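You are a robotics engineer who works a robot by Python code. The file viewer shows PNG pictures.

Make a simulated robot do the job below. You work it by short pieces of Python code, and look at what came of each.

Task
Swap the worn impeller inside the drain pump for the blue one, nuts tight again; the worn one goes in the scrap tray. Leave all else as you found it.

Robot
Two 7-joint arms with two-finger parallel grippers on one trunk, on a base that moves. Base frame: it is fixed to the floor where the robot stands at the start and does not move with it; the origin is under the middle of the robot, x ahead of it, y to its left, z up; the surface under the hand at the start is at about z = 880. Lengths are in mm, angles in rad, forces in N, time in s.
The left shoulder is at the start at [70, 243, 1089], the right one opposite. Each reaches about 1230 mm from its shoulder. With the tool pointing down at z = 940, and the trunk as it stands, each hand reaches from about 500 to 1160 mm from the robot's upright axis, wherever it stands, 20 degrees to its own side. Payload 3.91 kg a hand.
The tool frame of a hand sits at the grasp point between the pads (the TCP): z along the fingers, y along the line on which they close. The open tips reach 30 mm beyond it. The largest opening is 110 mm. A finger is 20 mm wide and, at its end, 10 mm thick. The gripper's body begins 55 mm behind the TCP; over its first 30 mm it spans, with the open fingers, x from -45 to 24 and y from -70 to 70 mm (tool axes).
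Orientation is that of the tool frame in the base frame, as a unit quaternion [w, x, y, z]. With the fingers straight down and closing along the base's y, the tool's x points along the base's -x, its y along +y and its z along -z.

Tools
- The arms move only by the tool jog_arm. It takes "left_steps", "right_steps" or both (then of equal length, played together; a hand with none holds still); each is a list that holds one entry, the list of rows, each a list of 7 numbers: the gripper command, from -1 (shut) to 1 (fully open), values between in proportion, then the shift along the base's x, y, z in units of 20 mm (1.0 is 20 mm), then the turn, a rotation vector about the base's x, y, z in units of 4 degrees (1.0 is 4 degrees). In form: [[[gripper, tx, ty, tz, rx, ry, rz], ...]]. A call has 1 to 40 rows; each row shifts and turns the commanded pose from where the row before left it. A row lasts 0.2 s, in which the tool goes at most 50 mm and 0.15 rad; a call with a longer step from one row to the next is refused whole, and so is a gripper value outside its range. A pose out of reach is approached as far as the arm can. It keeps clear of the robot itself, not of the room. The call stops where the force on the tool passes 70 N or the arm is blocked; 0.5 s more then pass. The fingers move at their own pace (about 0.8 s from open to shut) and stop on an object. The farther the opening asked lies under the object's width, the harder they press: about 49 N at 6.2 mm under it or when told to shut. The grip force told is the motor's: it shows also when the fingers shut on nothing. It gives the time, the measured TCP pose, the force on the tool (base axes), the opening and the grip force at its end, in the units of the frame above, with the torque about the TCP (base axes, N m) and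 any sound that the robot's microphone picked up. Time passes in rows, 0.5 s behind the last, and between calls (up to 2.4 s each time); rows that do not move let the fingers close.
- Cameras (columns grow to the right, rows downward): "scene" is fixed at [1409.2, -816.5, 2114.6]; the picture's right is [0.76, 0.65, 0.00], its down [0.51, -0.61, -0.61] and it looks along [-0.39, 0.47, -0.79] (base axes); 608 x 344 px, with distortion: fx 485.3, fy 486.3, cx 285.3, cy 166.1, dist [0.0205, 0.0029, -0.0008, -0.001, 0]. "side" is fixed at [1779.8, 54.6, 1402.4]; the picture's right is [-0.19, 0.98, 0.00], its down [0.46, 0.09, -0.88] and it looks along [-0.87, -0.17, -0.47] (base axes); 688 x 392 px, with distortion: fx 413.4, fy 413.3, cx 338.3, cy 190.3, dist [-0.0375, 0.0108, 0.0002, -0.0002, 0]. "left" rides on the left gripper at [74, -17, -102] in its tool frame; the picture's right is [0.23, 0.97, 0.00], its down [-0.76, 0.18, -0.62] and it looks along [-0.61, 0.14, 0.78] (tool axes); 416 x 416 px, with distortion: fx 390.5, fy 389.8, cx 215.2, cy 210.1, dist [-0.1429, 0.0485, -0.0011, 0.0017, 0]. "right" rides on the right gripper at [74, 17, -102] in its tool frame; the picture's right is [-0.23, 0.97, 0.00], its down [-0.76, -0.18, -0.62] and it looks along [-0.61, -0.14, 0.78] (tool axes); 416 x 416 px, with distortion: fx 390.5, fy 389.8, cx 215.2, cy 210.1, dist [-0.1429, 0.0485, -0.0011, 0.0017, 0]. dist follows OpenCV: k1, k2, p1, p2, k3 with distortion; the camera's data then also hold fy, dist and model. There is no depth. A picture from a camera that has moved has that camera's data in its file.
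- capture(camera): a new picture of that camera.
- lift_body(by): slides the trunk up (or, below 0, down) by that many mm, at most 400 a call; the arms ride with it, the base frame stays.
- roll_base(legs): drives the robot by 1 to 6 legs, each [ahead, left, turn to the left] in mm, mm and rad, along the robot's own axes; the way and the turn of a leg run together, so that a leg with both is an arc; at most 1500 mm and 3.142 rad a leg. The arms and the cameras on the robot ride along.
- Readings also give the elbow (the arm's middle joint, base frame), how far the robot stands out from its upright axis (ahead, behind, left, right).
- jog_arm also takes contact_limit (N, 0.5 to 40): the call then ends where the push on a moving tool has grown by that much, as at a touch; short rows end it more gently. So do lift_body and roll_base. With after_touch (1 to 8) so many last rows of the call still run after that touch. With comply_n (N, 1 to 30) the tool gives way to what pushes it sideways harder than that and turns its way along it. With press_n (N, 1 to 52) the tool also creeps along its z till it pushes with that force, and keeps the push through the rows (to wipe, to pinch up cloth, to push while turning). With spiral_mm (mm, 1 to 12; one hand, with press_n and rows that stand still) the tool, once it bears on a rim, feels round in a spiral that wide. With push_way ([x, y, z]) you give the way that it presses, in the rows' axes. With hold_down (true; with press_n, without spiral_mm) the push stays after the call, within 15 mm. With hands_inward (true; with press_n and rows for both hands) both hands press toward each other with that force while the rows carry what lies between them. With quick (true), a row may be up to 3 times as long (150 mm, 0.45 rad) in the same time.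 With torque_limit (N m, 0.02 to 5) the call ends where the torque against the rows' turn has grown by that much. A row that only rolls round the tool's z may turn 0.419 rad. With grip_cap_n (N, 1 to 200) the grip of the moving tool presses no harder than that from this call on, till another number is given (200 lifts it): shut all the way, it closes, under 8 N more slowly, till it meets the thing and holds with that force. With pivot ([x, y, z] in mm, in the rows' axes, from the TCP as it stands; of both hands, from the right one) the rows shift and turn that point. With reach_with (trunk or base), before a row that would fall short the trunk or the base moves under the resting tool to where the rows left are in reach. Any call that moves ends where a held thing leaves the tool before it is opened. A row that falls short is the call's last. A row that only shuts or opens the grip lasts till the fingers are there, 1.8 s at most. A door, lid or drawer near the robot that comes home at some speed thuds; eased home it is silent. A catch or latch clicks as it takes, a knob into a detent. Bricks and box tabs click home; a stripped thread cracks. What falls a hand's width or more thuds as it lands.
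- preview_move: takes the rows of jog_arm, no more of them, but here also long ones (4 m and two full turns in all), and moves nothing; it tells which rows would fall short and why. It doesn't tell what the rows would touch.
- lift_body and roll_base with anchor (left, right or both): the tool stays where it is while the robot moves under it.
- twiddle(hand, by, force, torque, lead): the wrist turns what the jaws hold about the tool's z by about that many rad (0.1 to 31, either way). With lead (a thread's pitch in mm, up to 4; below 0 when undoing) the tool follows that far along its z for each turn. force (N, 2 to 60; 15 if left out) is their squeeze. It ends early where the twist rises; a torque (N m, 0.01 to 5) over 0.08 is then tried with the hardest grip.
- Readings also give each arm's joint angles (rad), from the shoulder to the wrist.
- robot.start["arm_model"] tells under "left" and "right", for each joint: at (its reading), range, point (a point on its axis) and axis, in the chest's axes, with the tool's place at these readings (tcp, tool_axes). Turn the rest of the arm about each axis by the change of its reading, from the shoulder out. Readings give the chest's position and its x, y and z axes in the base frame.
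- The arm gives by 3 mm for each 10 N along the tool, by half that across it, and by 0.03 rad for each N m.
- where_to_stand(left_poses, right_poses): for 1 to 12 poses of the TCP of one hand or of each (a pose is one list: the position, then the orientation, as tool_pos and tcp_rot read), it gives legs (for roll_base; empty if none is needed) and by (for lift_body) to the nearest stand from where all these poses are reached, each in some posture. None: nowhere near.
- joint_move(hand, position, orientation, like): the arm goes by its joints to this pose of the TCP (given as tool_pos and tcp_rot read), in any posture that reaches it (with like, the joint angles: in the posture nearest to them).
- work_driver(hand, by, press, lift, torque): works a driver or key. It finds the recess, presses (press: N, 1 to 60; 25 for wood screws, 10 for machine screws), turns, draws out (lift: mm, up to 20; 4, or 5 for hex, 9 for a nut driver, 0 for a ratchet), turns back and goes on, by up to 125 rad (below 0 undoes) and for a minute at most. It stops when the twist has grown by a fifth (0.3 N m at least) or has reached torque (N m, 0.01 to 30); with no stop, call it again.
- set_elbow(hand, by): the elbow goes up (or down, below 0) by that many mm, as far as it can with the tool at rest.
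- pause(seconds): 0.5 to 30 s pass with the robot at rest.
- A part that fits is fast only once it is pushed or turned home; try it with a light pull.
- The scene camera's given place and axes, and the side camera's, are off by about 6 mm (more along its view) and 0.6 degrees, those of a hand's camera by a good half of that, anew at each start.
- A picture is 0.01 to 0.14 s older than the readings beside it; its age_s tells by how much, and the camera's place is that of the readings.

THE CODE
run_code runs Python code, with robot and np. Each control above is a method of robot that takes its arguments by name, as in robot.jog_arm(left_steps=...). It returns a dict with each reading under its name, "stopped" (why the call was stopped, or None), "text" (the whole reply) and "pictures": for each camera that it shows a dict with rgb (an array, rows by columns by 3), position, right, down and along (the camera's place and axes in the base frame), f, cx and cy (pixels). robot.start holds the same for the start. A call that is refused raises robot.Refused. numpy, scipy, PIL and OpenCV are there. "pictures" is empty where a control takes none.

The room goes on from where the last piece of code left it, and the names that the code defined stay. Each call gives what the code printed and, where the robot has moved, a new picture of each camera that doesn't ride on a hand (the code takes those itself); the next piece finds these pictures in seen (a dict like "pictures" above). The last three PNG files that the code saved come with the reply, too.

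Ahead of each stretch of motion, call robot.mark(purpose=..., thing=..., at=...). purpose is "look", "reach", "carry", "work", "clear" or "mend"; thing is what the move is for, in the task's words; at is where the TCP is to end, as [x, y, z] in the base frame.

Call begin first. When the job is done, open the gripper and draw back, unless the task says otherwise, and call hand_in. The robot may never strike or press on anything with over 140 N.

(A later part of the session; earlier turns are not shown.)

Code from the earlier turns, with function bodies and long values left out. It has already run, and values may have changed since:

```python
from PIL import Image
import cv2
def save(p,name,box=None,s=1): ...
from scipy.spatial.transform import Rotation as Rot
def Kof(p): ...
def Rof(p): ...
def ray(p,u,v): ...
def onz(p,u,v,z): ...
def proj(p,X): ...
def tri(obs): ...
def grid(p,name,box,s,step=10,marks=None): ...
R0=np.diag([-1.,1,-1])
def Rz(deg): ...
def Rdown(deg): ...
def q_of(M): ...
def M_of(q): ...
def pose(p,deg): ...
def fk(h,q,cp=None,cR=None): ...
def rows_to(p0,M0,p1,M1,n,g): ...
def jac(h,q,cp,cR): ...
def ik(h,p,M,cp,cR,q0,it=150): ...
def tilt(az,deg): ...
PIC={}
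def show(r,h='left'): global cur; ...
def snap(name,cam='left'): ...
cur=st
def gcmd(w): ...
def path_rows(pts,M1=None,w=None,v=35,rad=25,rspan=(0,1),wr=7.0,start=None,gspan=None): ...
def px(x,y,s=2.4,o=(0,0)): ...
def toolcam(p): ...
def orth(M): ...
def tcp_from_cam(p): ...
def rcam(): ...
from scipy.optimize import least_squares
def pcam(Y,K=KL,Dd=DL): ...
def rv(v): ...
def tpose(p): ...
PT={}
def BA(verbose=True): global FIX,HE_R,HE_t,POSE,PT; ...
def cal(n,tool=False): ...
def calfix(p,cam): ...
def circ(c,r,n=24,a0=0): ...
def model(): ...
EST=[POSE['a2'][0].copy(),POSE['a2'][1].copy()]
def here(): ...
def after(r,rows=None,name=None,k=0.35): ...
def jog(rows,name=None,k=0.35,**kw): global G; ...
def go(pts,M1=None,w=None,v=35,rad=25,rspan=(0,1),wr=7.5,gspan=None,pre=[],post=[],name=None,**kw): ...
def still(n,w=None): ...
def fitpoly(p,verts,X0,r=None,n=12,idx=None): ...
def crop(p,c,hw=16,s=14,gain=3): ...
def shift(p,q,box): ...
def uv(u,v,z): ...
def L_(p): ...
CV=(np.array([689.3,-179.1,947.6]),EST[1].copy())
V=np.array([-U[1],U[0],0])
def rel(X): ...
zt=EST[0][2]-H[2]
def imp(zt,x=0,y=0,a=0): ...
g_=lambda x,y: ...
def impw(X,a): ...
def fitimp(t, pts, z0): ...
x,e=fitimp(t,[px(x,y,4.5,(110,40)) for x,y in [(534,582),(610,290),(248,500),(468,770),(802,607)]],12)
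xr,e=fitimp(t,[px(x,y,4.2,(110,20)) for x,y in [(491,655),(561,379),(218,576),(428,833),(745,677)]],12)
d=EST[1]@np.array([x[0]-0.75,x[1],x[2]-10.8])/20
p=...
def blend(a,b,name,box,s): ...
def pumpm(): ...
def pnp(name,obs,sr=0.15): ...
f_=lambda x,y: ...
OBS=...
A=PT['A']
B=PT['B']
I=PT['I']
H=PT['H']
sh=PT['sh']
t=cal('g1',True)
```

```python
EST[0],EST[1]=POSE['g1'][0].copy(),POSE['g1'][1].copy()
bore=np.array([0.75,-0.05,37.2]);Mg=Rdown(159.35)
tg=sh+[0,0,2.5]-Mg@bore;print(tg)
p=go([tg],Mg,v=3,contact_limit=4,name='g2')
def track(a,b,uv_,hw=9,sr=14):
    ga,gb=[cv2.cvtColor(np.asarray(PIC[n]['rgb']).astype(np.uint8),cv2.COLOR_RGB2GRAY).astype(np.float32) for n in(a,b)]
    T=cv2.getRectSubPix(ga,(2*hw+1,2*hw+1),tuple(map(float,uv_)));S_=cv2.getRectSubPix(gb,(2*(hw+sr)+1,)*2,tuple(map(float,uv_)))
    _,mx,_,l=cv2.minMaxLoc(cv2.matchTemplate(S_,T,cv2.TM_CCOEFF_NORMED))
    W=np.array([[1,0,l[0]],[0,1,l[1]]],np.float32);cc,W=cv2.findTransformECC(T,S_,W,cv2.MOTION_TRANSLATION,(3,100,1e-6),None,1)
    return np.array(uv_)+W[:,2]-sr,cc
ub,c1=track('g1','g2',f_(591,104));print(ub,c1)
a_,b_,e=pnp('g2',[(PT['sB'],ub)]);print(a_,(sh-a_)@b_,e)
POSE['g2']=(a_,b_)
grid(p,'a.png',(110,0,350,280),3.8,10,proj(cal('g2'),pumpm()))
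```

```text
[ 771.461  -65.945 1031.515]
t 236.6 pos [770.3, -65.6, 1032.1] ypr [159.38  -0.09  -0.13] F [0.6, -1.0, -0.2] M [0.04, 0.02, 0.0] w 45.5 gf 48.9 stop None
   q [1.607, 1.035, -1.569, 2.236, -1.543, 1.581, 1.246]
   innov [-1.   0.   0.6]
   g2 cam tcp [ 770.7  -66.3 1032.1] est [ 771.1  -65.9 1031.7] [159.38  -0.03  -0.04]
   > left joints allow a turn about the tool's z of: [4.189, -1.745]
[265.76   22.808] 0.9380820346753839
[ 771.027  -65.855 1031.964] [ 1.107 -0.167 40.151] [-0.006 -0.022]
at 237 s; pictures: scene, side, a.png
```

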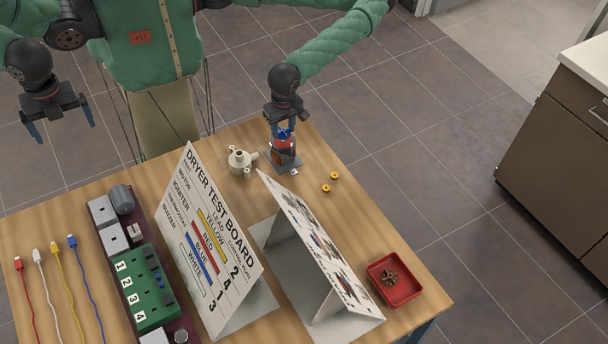

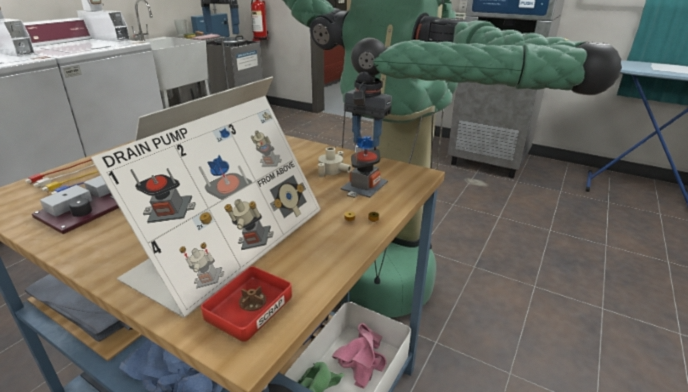

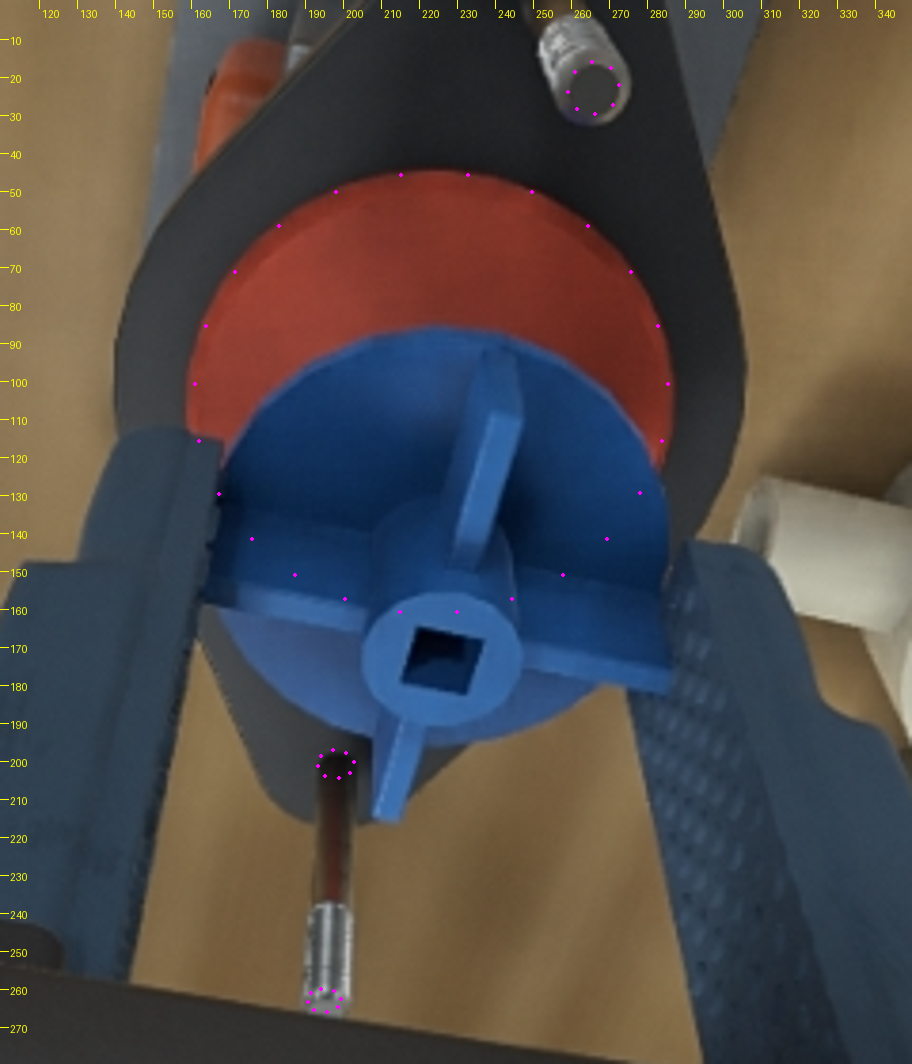

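```python
EST[0]=POSE['g2'][0].copy()
robot.mark(purpose='work',thing='blue impeller',at=[771.5,-66.0,1005.5])
p=go([[771.5,-66.0,1029],[771.6,-66.0,1001]],Mg,v=3,rad=2,contact_limit=8,name='g3')
grid(p,'a.png',(110,20,350,260),4.2,10)
```

```text
t 239.8 pos [771.9, -65.9, 1006.9] ypr [159.13  -0.08   0.45] F [1.9, 0.5, 1.9] M [0.01, -0.02, 0.01] w 45.5 gf 48.9 stop stopped in row 14 (left hand): the force on the tool changed by as much as was asked; the commanded pose now lies on the row's line, as far along as the tool got
   q [1.574, 1.03, -1.593, 2.232, -1.588, 1.559, 1.241]
   g3 cam tcp [ 773.1  -66.3 1008.2] est [ 772.5  -66.1 1007.5] [159.1   -0.08   0.4 ]
   > left joints allow a turn about the tool's z of: [4.189, -1.745]
   > stopped in row 14 (left hand): the force on the tool changed by as much as was asked; the commanded pose now lies on the row's line, as far along as the tool got
at 240 s; pictures: scene, side, a.png
```

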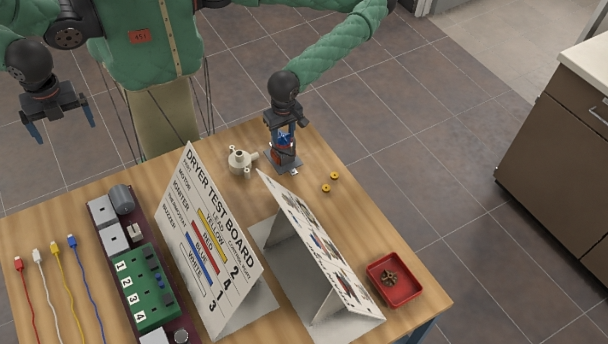

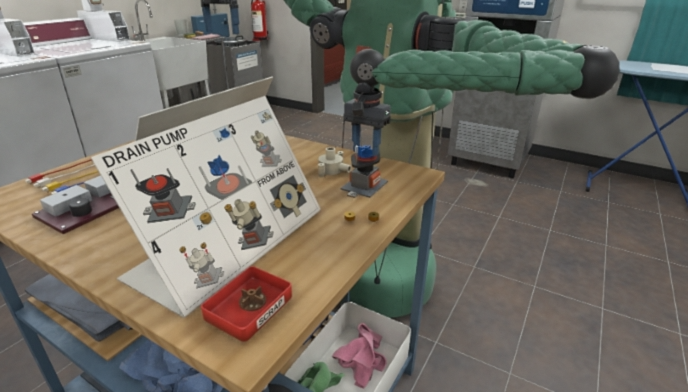

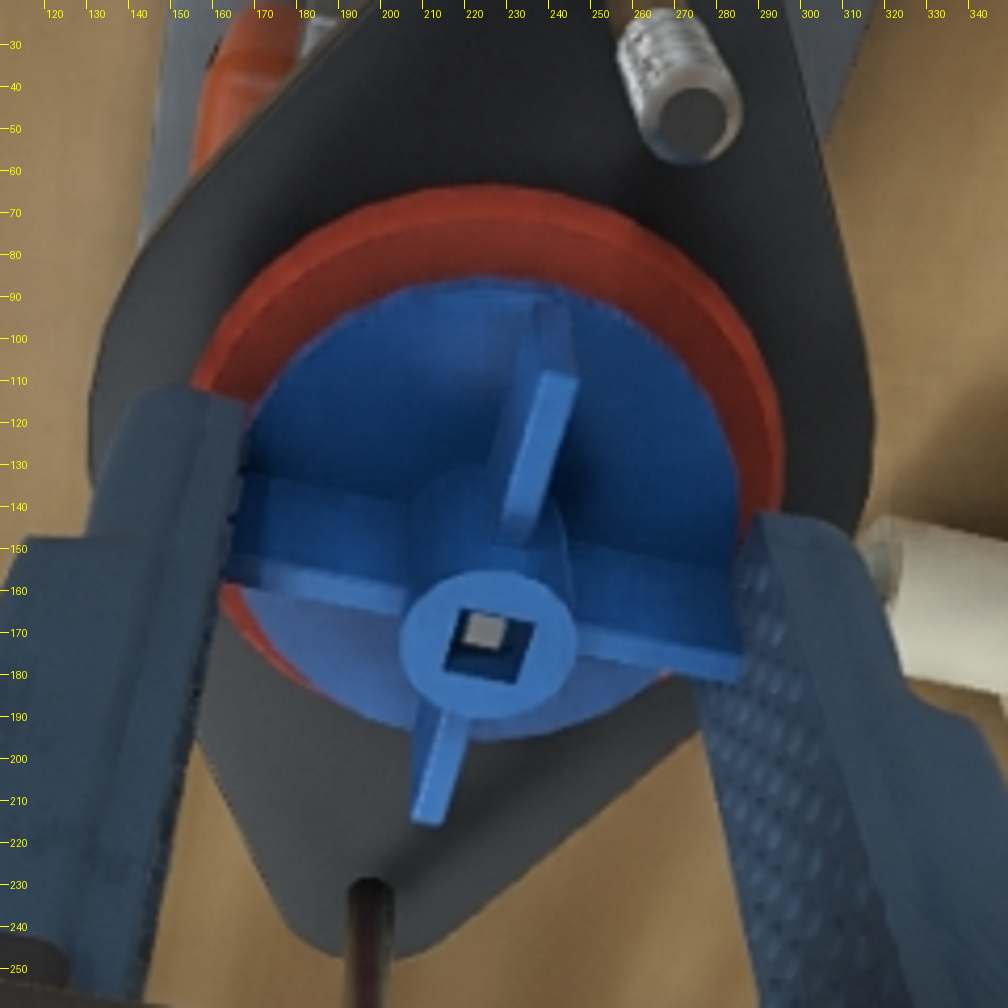

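```python
p=jog([[-1,0.01,0.008,-.07,0,0,0],[-1,0,0,-.07,0,0,0],[-1,0,0,-.06,0,0,0]]+still(2),name='g4',k=0.9)
Image.fromarray(np.hstack([crop(PIC['d3'],px(515,613,4.5,(110,40)),18,8,1.5),crop(PIC['d4'],px(491,655,4.2,(110,20)),18,8,1.5),crop(PIC['g3'],px(488,645,4.2,(110,20)),18,8,1.3),crop(PIC['g4'],px(488,645,4.2,(110,20)),18,8,1.3)])).save('b.png')
grid(p,'a.png',(110,20,350,260),4.2,10)
print(track('g3','g4',px(370,890,4.2,(110,20))),px(370,890,4.2,(110,20)))
```

```text
t 240.9 pos [771.9, -65.9, 1006.9] ypr [159.13  -0.08   0.45] F [1.9, 1.2, 8.1] M [0.02, -0.06, 0.03] w 45.5 gf 48.9 stop None
   q [1.573, 1.03, -1.593, 2.232, -1.59, 1.559, 1.239]
   innov [-0.2 -0.2  4. ]
   g4 cam tcp [ 773.1  -66.4 1008.2] est [ 772.5  -66.1 1007.1] [159.1   -0.12   0.38]
   > left_mean force: [1.39, 1.7, 9.24]
   > left joints allow a turn about the tool's z of: [4.189, -1.745]
(array([197.681, 231.719]), 0.9987080472479091) (197.71428571428572, 231.52380952380952)
at 241 s; pictures: scene, side, b.png, a.png
```

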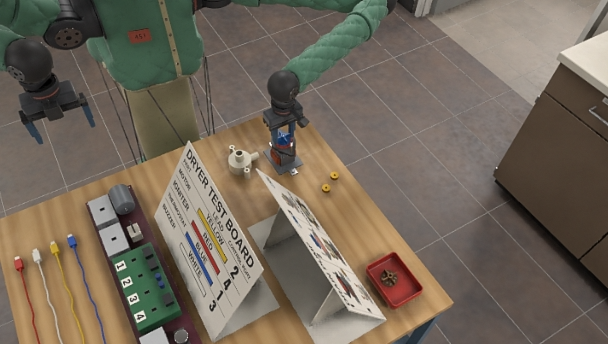

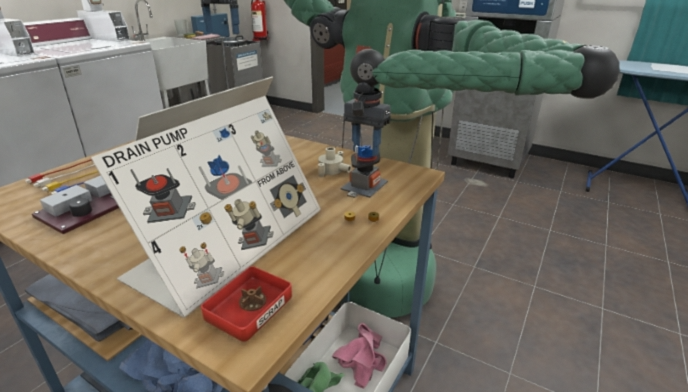

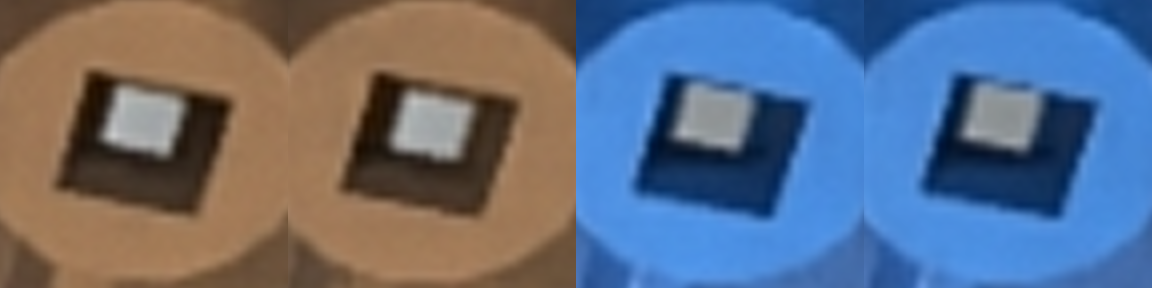

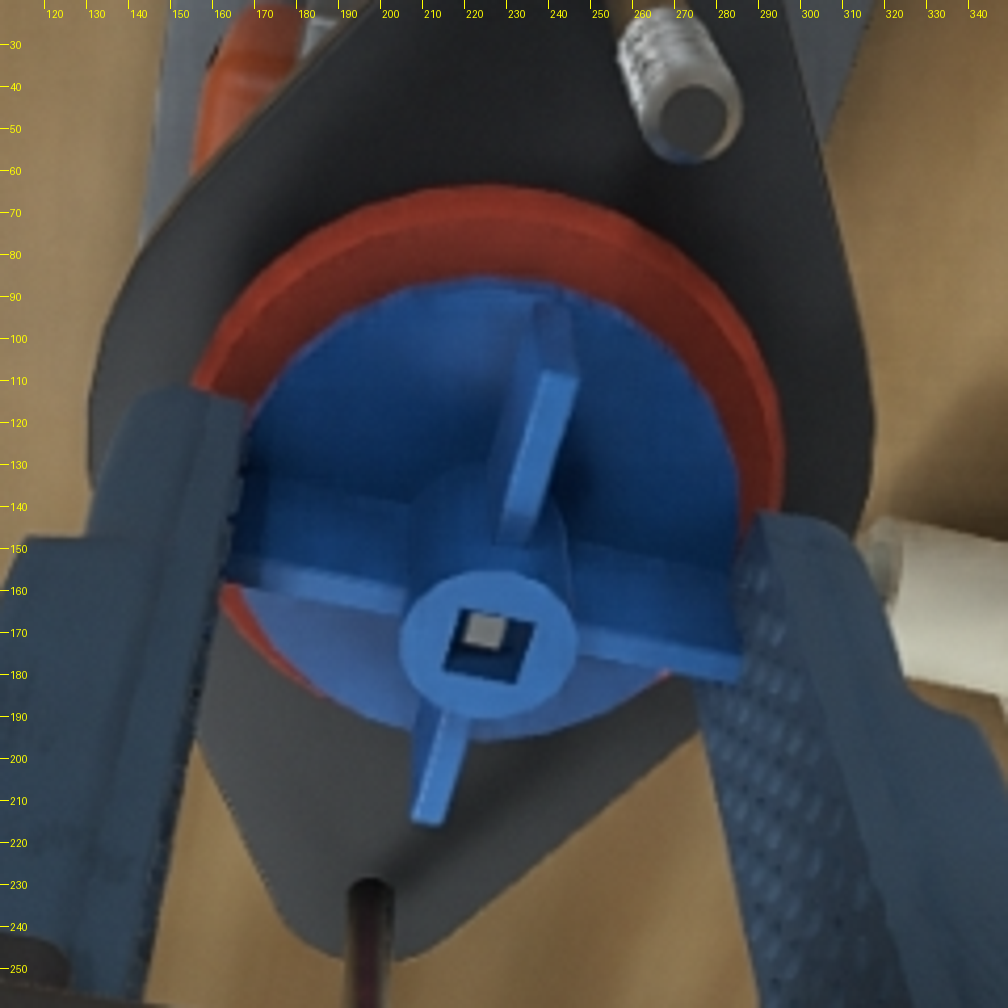

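```python
robot.mark(purpose='clear',thing='blue impeller',at=[772,-66,1050])
rows=[[gcmd(58),0,0,.1,0,0,0]]+still(1,58)+path_rows([EST[0]+[0,0,45]],w=58,v=16)
p=jog(rows,name='h0',k=0.9)
grid(p,'a.png',(90,0,370,240),3.5,10,proj(cal('h0'),impw(H,69.46)))
robot.mark(purpose='reach',thing='cover of the drain pump',at=L_(CV[0]))
p=go([uv(-15,-65,1062),CV[0]*[1,1,0]+[0,0,1040],CV[0]*[1,1,0]+[0,0,992.6]],Rdown(69.3),w=44,gspan=0.2,rad=40,v=30,wr=8.4,rspan=(0,.95),name='h1')
save(p,'b.png',(0,0,416,280),2.6);print(cur['left_elbow'])
```

```text
t 242.5 pos [771.4, -67.4, 1051.0] ypr [159.13  -0.08   0.45] F [-0.9, 0.1, 0.2] M [0.02, -0.01, 0.04] w 57.5 gf 0.1 stop None
   q [1.616, 1.028, -1.546, 2.231, -1.52, 1.611, 1.241]
   innov [-1.1 -0.7 -3.6]
   h0 cam tcp [ 771.5  -66.3 1050. ] est [ 771.6  -66.8 1050.9] [159.12  -0.08   0.42]
   > left joints allow a turn about the tool's z of: [4.189, -1.745]
t 246.3 pos [689.7, -179.4, 991.6] ypr [69.38 -0.12  0.22] F [0.4, 0.5, 0.1] M [-0.02, 0.0, 0.02] w 43.7 gf 0.1 stop None
   q [1.538, 0.775, -1.588, 2.258, -1.621, 1.557, -0.04]
   innov [-0.2 -0.  -1.3]
   h1 cam tcp [ 688.5 -178.8  991.1] est [ 689.2 -179.1  992.2] [69.36 -0.    0.09]
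   > left joints allow a turn about the tool's z of: [2.793, -2.967]
[799.9, 308.8, 1195.9]
at 246 s; pictures: scene, side, a.png, b.png
```

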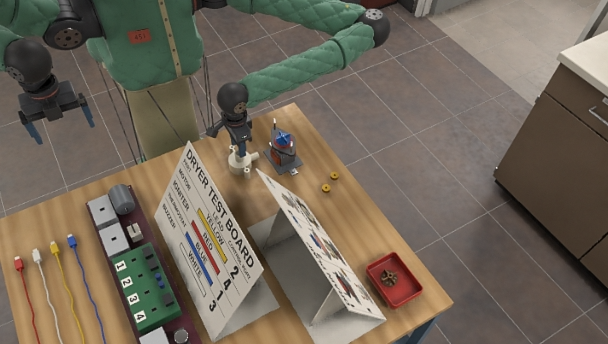

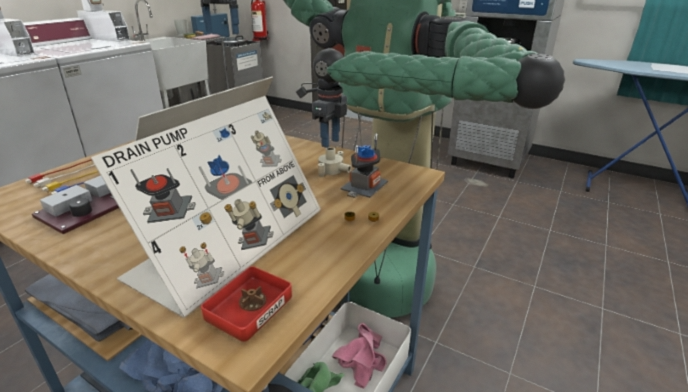

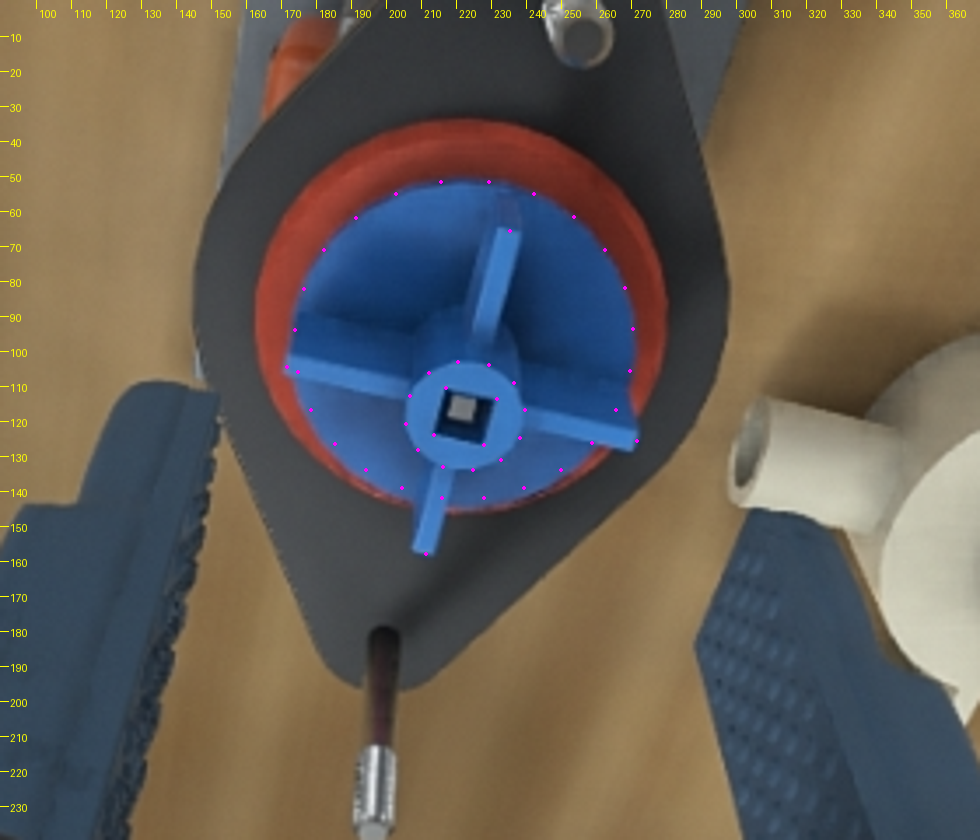

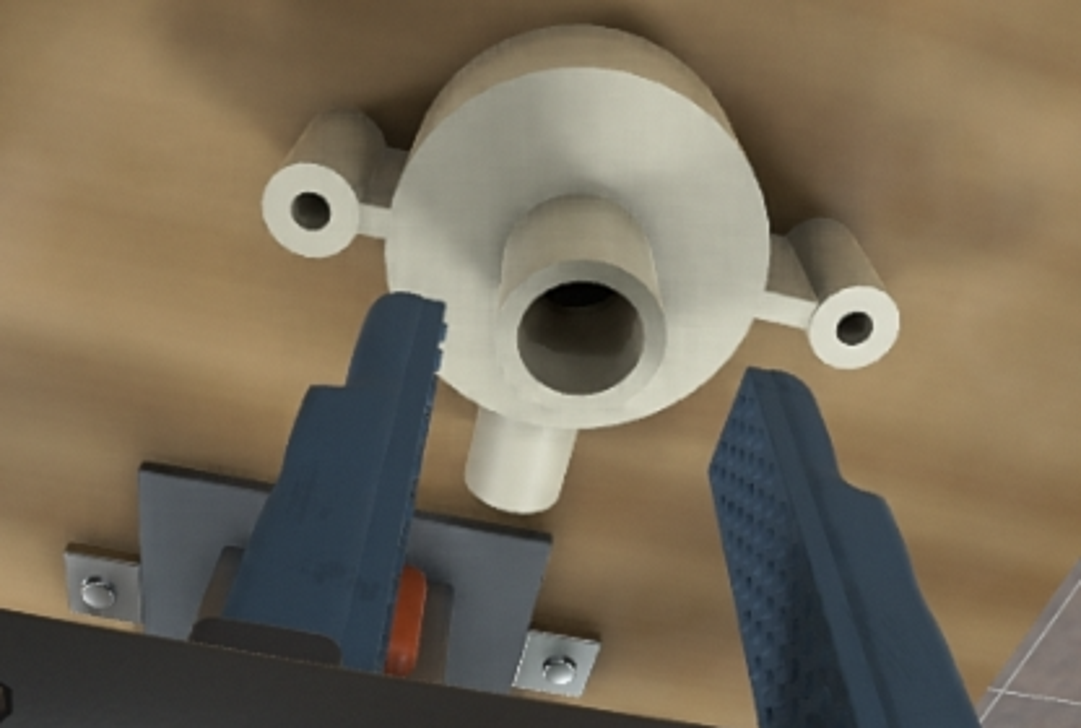

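```python
p=go([EST[0]+[0,0,-44.0]],Rdown(69.15),v=12,contact_limit=8,name='h2')
assert not cur['stopped']
p=jog(still(3,0),name='h3')
hB,hA,hI=px(254,316,2.6),px(920,447,2.6),px(590,490,2.6)
for u_ in (hB,hA): print(track('c4','h3',u_,12)[0]-u_)
robot.mark(purpose='carry',thing='cover of the drain pump',at=L_([I[0],I[1],1034]))
p=go([EST[0]*[1,1,0]+[0,0,1104],[772.2,-65.3,1098]],Rdown(69.3),rad=60,v=35,name='h4')
for u_ in (hB,hA): print(track('c4','h4',u_,12)[0]-u_)
save(p,'a.png',(0,0,416,280),2.6);blend('c4','h4','b.png',(60,0,390,200),3.4)
```

```text
t 248.6 pos [689.0, -180.5, 947.6] ypr [69.06  0.1   0.35] F [-1.3, 0.0, -0.6] M [0.0, 0.0, -0.01] w 43.7 gf 0.1 stop None
   q [1.487, 0.771, -1.63, 2.246, -1.696, 1.518, -0.052]
   innov [ 0.2 -1.3 -0.9]
   h2 cam tcp [ 689.8 -180.3  947. ] est [ 689.3 -179.6  947.9] [69.12  0.05  0.1 ]
   > left joints allow a turn about the tool's z of: [2.793, -2.967]
t 249.7 pos [690.0, -179.3, 948.0] ypr [69.06  0.48  0.09] F [0.8, 0.7, -0.2] M [0.02, -0.04, 0.01] w 27.3 gf 49.7 stop None
   q [1.485, 0.775, -1.627, 2.246, -1.691, 1.515, -0.058]
   innov [ 0.5  0.1 -0.1]
   h3 cam tcp [ 689.6 -179.7  947.6] est [ 689.5 -179.5  947.8] [69.09  0.2   0.08]
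   > left_mean force: [-0.24, -0.07, 0.21]
   > left joints allow a turn about the tool's z of: [2.793, -2.967]
[-0.259  0.223]
[ 0.696 -1.011]
t 252.8 pos [772.7, -66.1, 1099.7] ypr [69.06 -0.06 -0.09] F [0.5, 0.8, -1.1] M [0.02, 0.01, -0.02] w 27.3 gf 49.2 stop None
   q [1.644, 1.028, -1.471, 2.22, -1.45, 1.672, -0.333]
   innov [ 0.3 -0.4  1.2]
   h4 cam tcp [ 772.3  -65.3 1098.6] est [ 772.3  -65.4 1098.4] [69.22 -0.01 -0.04]
   > left joints allow a turn about the tool's z of: [2.618, -3.316]
[-0.251  0.131]
[ 0.669 -1.052]
at 253 s; pictures: scene, side, a.png, b.png
```

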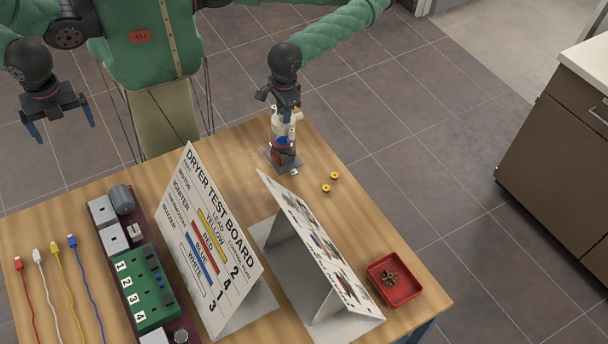

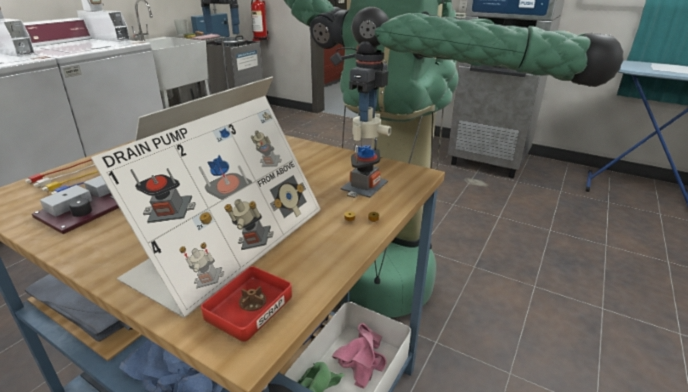

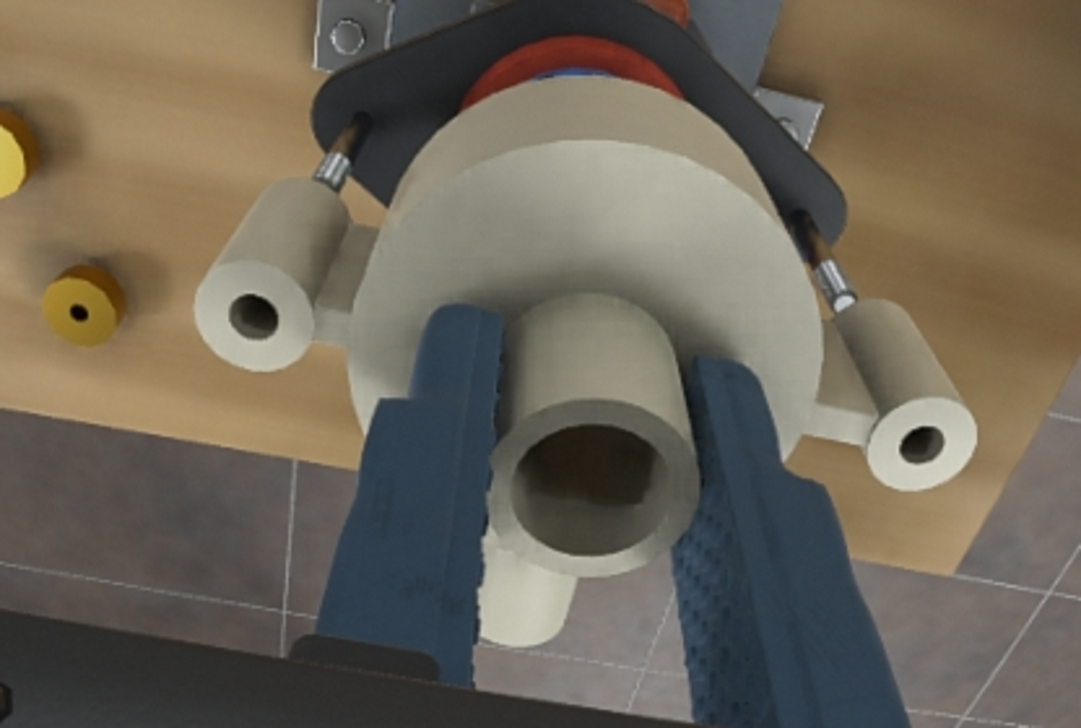

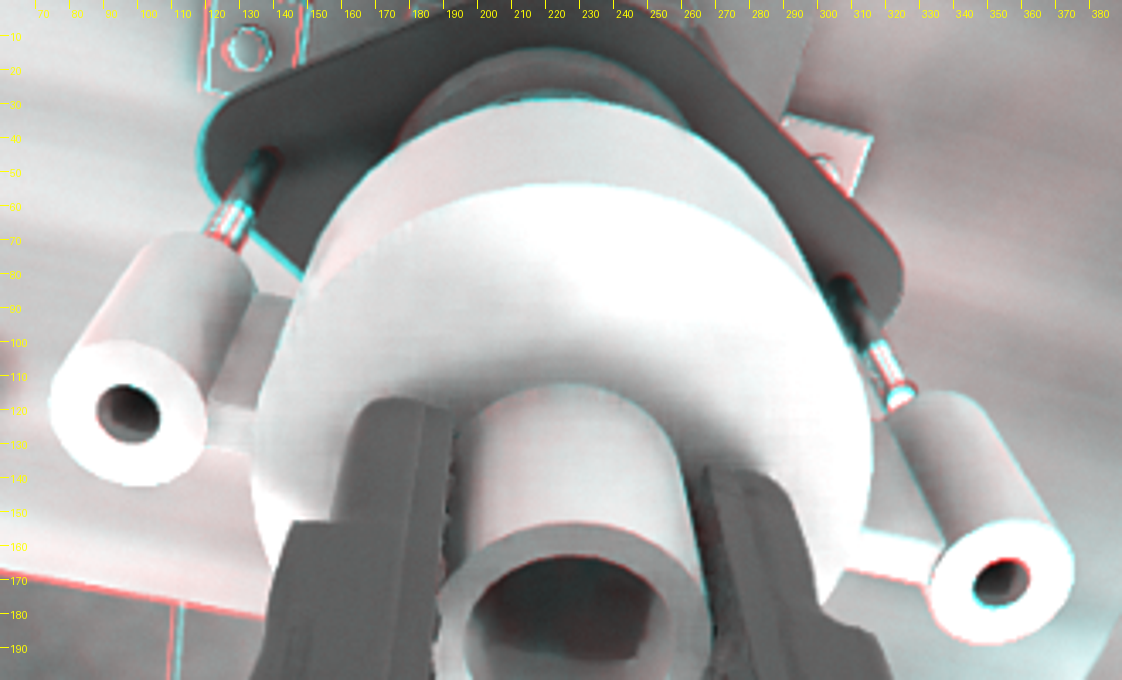

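```python
t=cal('h4',True)
uB=track('c4','h4',hB,12)[0];uA=track('c4','h4',hA,12)[0]
for z in (31,32,33,34): 
    a_,b_=onz(t,*uA,z),onz(t,*uB,z);print(z,a_,b_,np.linalg.norm(a_-b_))
OBS+=[('h4','sA',*px(844.5,302,2.6)),('h4','t2',*px(348,36.5,2.6)),('c4','t2',*px(341.5,37.5,2.6)),('c3','t2',*px(301,91,2.6)),('c3','sA',*px(945,487,2.6)),('c3','sB',*px(239,349,2.6))]
ob=[(PT['sA'],px(844.5,302,2.6)),(PT['t2'],px(348,36.5,2.6))]
a_,b_,e=pnp('h4',ob);print(a_,e,Rot.from_matrix(b_@R0.T).as_euler('zyx',degrees=True));POSE['h4']=(a_,b_)
print((PT['sA']-a_)@b_,(PT['sB']-a_)@b_)
print((A-a_)@b_,(B-a_)@b_)
a3,b3,e=pnp('c3',[(PT['sA'],px(945,487,2.6)),(PT['sB'],px(239,349,2.6)),(PT['t2'],px(301,91,2.6))]);print(a3,e,(PT['sA']-a3)@b3,(PT['sB']-a3)@b3,onz(t,*hA,32.5),onz(t,*hB,32.5))
HA,HB=onz(t,*uA,32.5),onz(t,*uB,32.5)
mk=np.vstack([[h_+[0,0,z] for z in np.arange(38,105,8)] for h_ in(HA,HB)]+[circ(h_+[0,0,37],9,16) for h_ in(HA,HB)])
grid(p,'a.png',(90,20,170,100),10,10,proj(t,mk));grid(p,'b.png',(280,65,360,145),10,10,proj(t,mk))
```

```text
31 [ 2.518 54.656 31.   ] [  1.056 -49.777  31.   ] 104.44338340728522
32 [ 1.988 55.223 32.   ] [  0.514 -49.991  32.   ] 105.22404813893466
33 [ 1.457 55.79  33.   ] [ -0.028 -50.205  33.   ] 106.00471287058411
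34 [ 0.926 56.356 34.   ] [ -0.57  -50.418  34.   ] 106.78537760223354
[ 772.137  -65.277 1099.566] [ 0.018  0.087  0.018 -0.069] [69.014  0.034 -0.123]
[ 1.129 55.454 86.477] [  0.182 -50.168  87.333]
[ 0.664 55.661 82.453] [ -0.113 -50.506  82.399]
[ 773.011  -65.341 1034.087] [ 0.032 -0.005  0.03   0.015 -0.025 -0.028] [ 1.37  56.164 21.317] [  0.736 -49.464  21.574] [ 1.17  55.456 32.5  ] [  0.319 -50.005  32.5  ]
at 253 s; pictures: a.png, b.png
```

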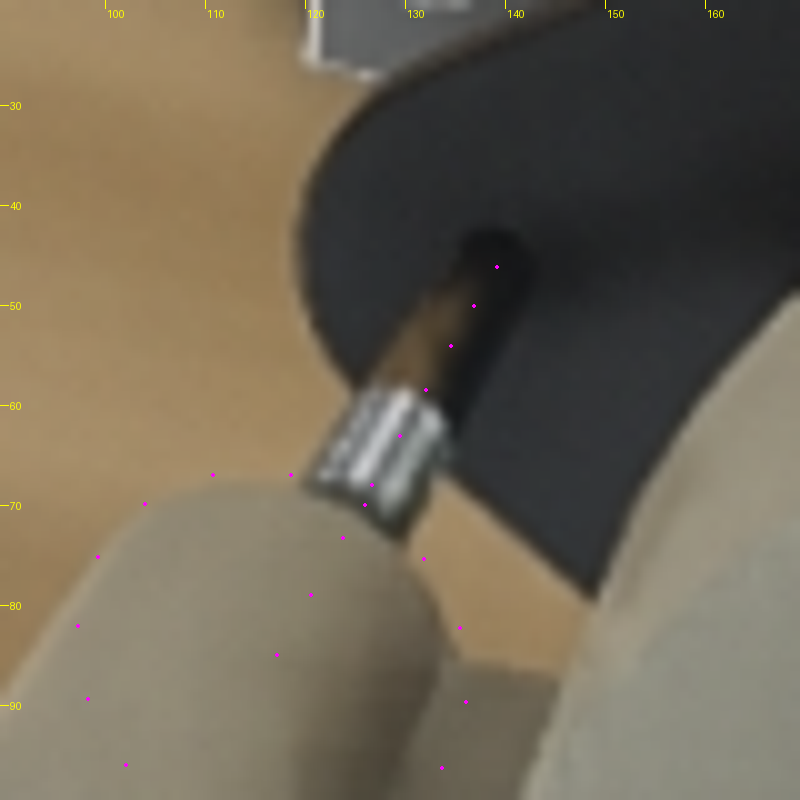

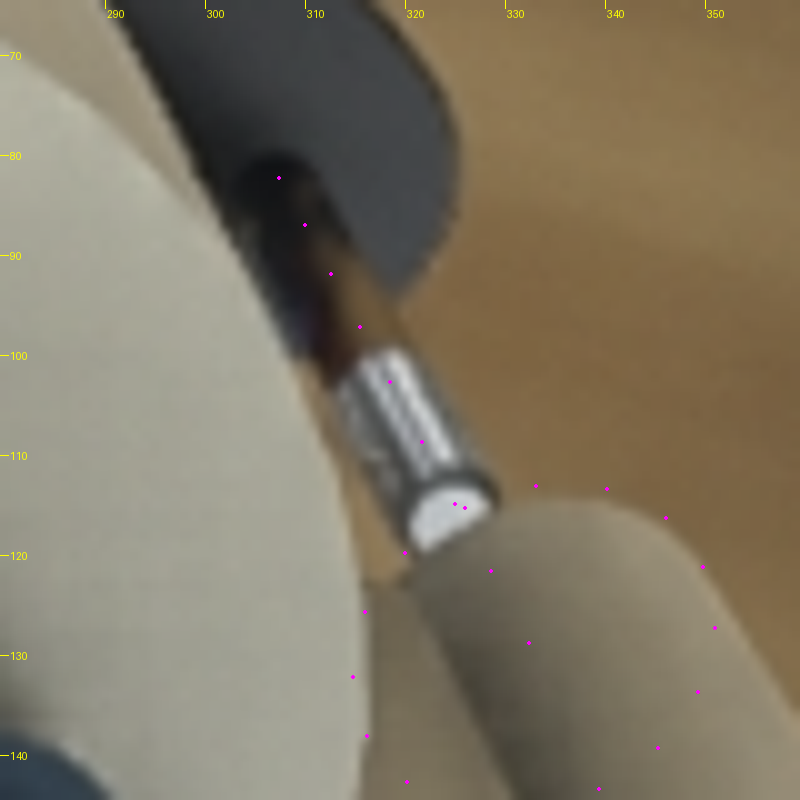

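```python
EST[0]=POSE['h4'][0].copy();e=EST[0]+V*0.25
p=go([[e[0],e[1],1088],[e[0],e[1],1029]],v=5,rad=3,contact_limit=8,name='h5')
save(p,'a.png',(0,0,416,280),2.6);blend('c3','h5','b.png',(60,0,390,230),3.4)
```

```text
t 254.8 pos [771.7, -64.5, 1081.2] ypr [69.13  0.   -0.  ] F [0.8, -1.6, 2.0] M [0.03, 0.04, 0.01] w 27.3 gf 49.0 stop stopped in row 8 (left hand): the force on the tool changed by as much as was asked; the commanded pose now lies on the row's line, as far along as the tool got
   q [1.63, 1.033, -1.494, 2.229, -1.475, 1.648, -0.333]
   h5 cam tcp [ 771.2  -62.8 1080. ] est [ 771.5  -63.7 1080.6] [69.09  0.07 -0.06]
   > left joints allow a turn about the tool's z of: [2.618, -3.316]
   > stopped in row 8 (left hand): the force on the tool changed by as much as was asked; the commanded pose now lies on the row's line, as far along as the tool got
at 255 s; pictures: scene, side, a.png, b.png
```

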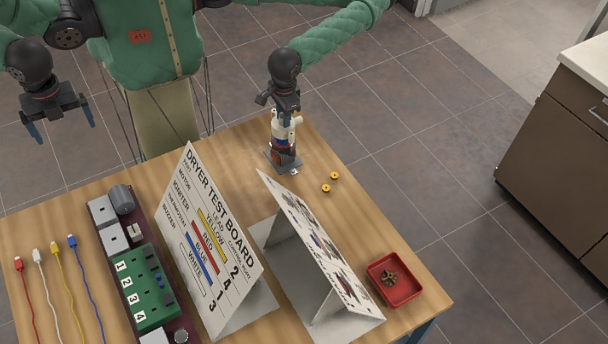

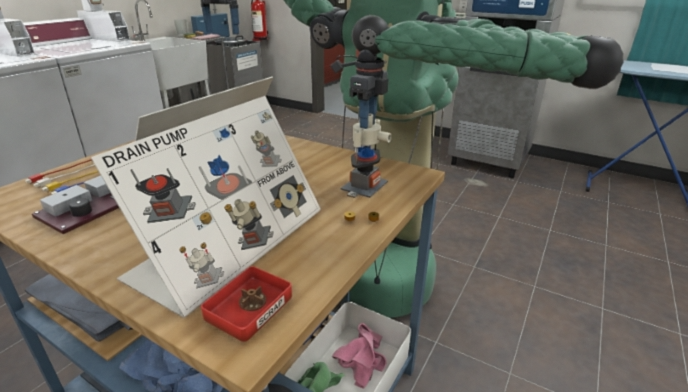

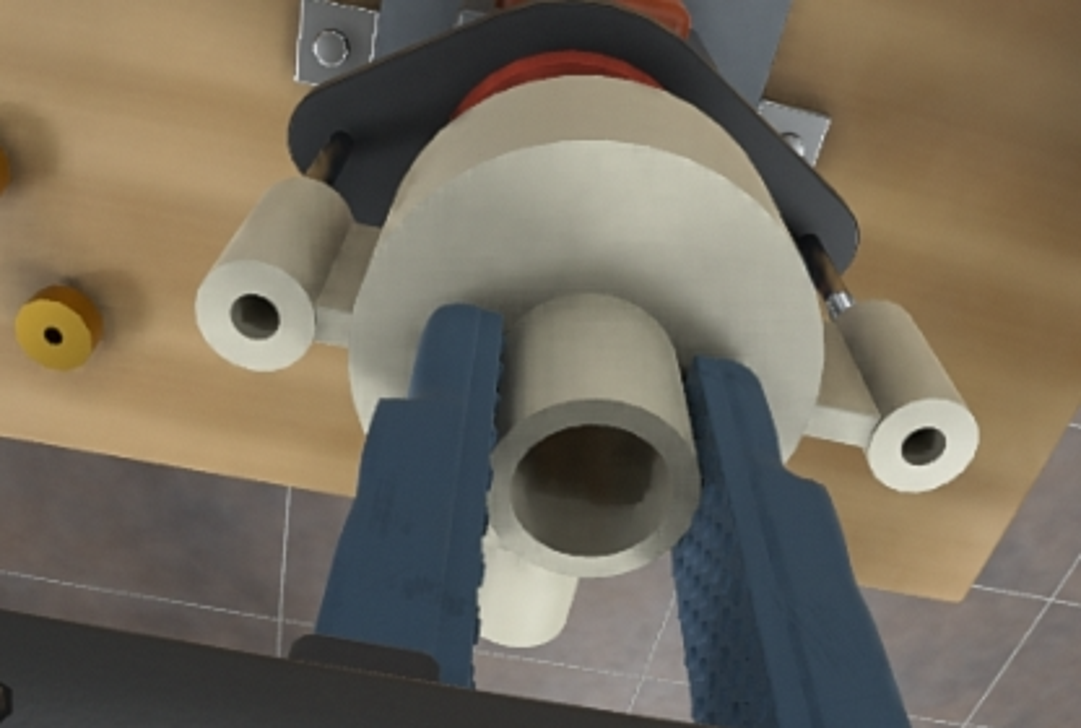

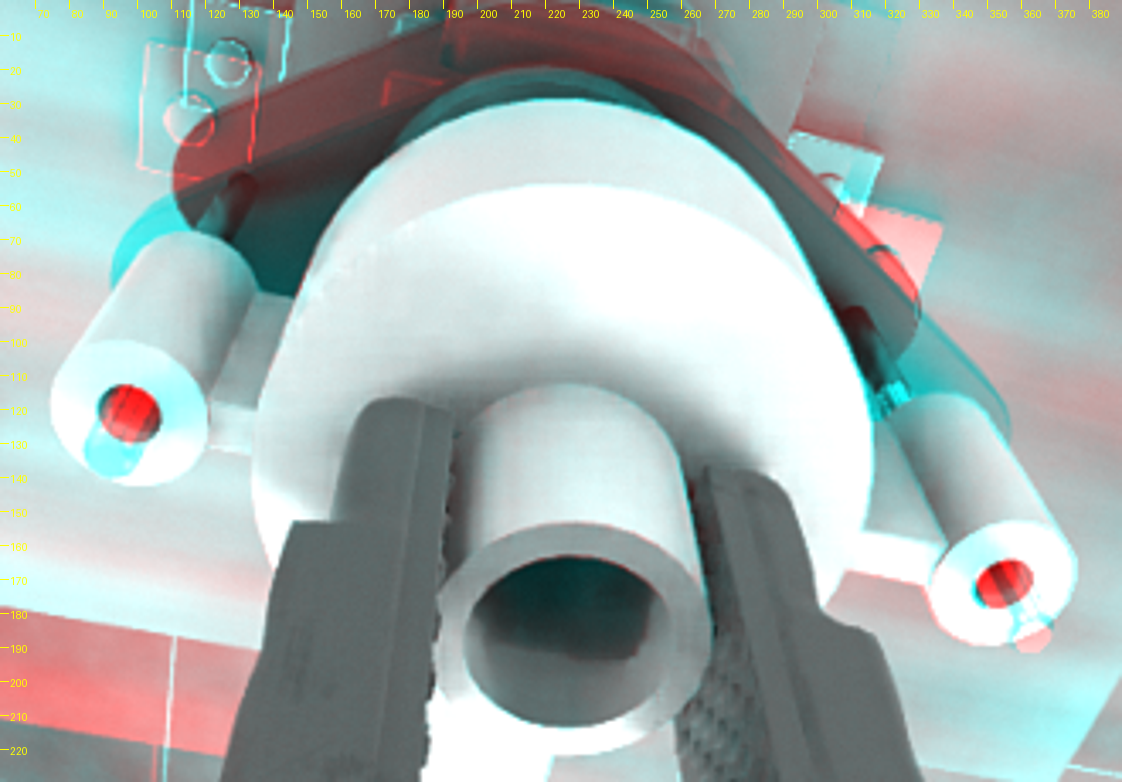

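```python
fe=[px(348,36.5,2.6),(138.5,45.5),(307,83),px(79,313,2.6),px(955,574,2.6),px(822,103,2.6)]
zs=[886.6,966,966,893.5,878.5,883]
c=cal('h4');W_=[onz(c,*u_,z) for u_,z in zip(fe,zs)]
def reg(name,ref='h4'):
    ob=[]
    for u_,X in zip(fe,W_):
        try:
            q_,cc=track(ref,name,u_,7,22)
            if cc>0.85 and np.linalg.norm(q_-proj(cal(name),X)[0])<8: ob.append((X,q_))
        except Exception: pass
    a_,b_,e=pnp(name,ob);print(len(ob),a_,e.round(1),Rot.from_matrix(b_@R0.T).as_euler('zyx',degrees=True));POSE[name]=(a_,b_)
    print('studs',(PT['sA']-a_)@b_,(PT['sB']-a_)@b_)
reg('h5')
uB=track('c4','h5',hB,12)[0];uA=track('c4','h5',hA,12)[0];HA,HB=onz(t,*uA,32.5),onz(t,*uB,32.5);print(HA,HB)
mk=np.vstack([[h_+[0,0,z] for z in np.arange(38,90,8)] for h_ in(HA,HB)]+[circ(h_+[0,0,37],9,16) for h_ in(HA,HB)])
grid(p,'a.png',(90,20,170,100),10,10,proj(t,mk));grid(p,'b.png',(280,65,360,145),10,10,proj(t,mk))
```

```text
6 [ 771.127  -64.239 1081.251] [-0.1 -0.2  0.5 -0.6 -0.7  0.8 -0.3  0.3  0.3 -0.1  0.3 -0.4] [68.988  0.18  -0.149]
studs [ 1.71  53.985 68.285] [  0.714 -51.639  68.907]
[ 1.556 55.857 32.5  ] [  0.344 -49.915  32.5  ]
at 255 s; pictures: a.png, b.png
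```

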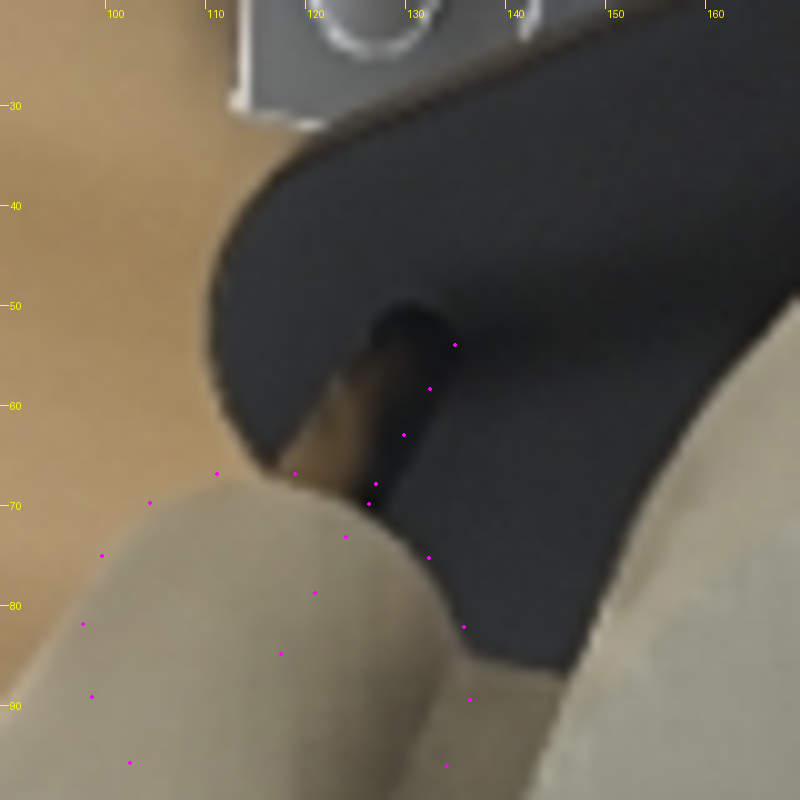

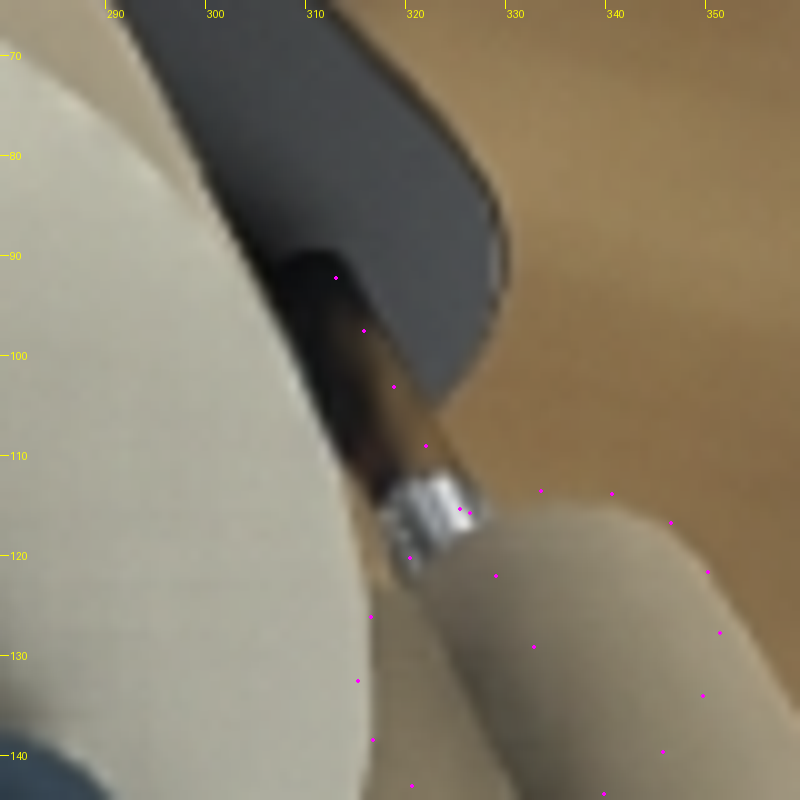

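```python
EST[0]=POSE['h5'][0].copy()
d=EST[1]@np.array([0.3,-1.8,0])/20
rows=[[-1,float(d[0]),float(d[1]),0.02,0,0,0],[-1,0,0,-.03,0,0,0]]+[[-1,0,0,-.08,0,0,0]]*5
p=jog(rows,contact_limit=8,name='h6')
reg('h6')
grid(p,'a.png',(90,20,170,100),10,10,proj(t,mk));grid(p,'b.png',(280,65,360,145),10,10,proj(t,mk))
```

```text
t 256.6 pos [772.9, -63.6, 1073.3] ypr [69.13 -0.07 -0.09] F [-0.8, 0.2, -0.7] M [-0.02, -0.02, -0.05] w 27.3 gf 49.1 stop None
   q [1.618, 1.035, -1.499, 2.229, -1.491, 1.641, -0.337]
   innov [0.6 1.1 0.2]
   h6 cam tcp [ 773.6  -64.6 1073.1] est [ 772.9  -64.8 1073.1] [69.08  0.04 -0.06]
   > left joints allow a turn about the tool's z of: [2.618, -3.316]
6 [ 771.908  -64.639 1073.929] [-0.2  0.2 -0.3 -0.6  0.7  0.5  0.3  0.1 -0.2 -0.2 -0.3  0.1] [68.978 -0.04  -0.137]
studs [ 1.748 55.084 60.771] [  0.736 -50.536  61.763]
at 257 s; pictures: scene, side, a.png, b.png
```

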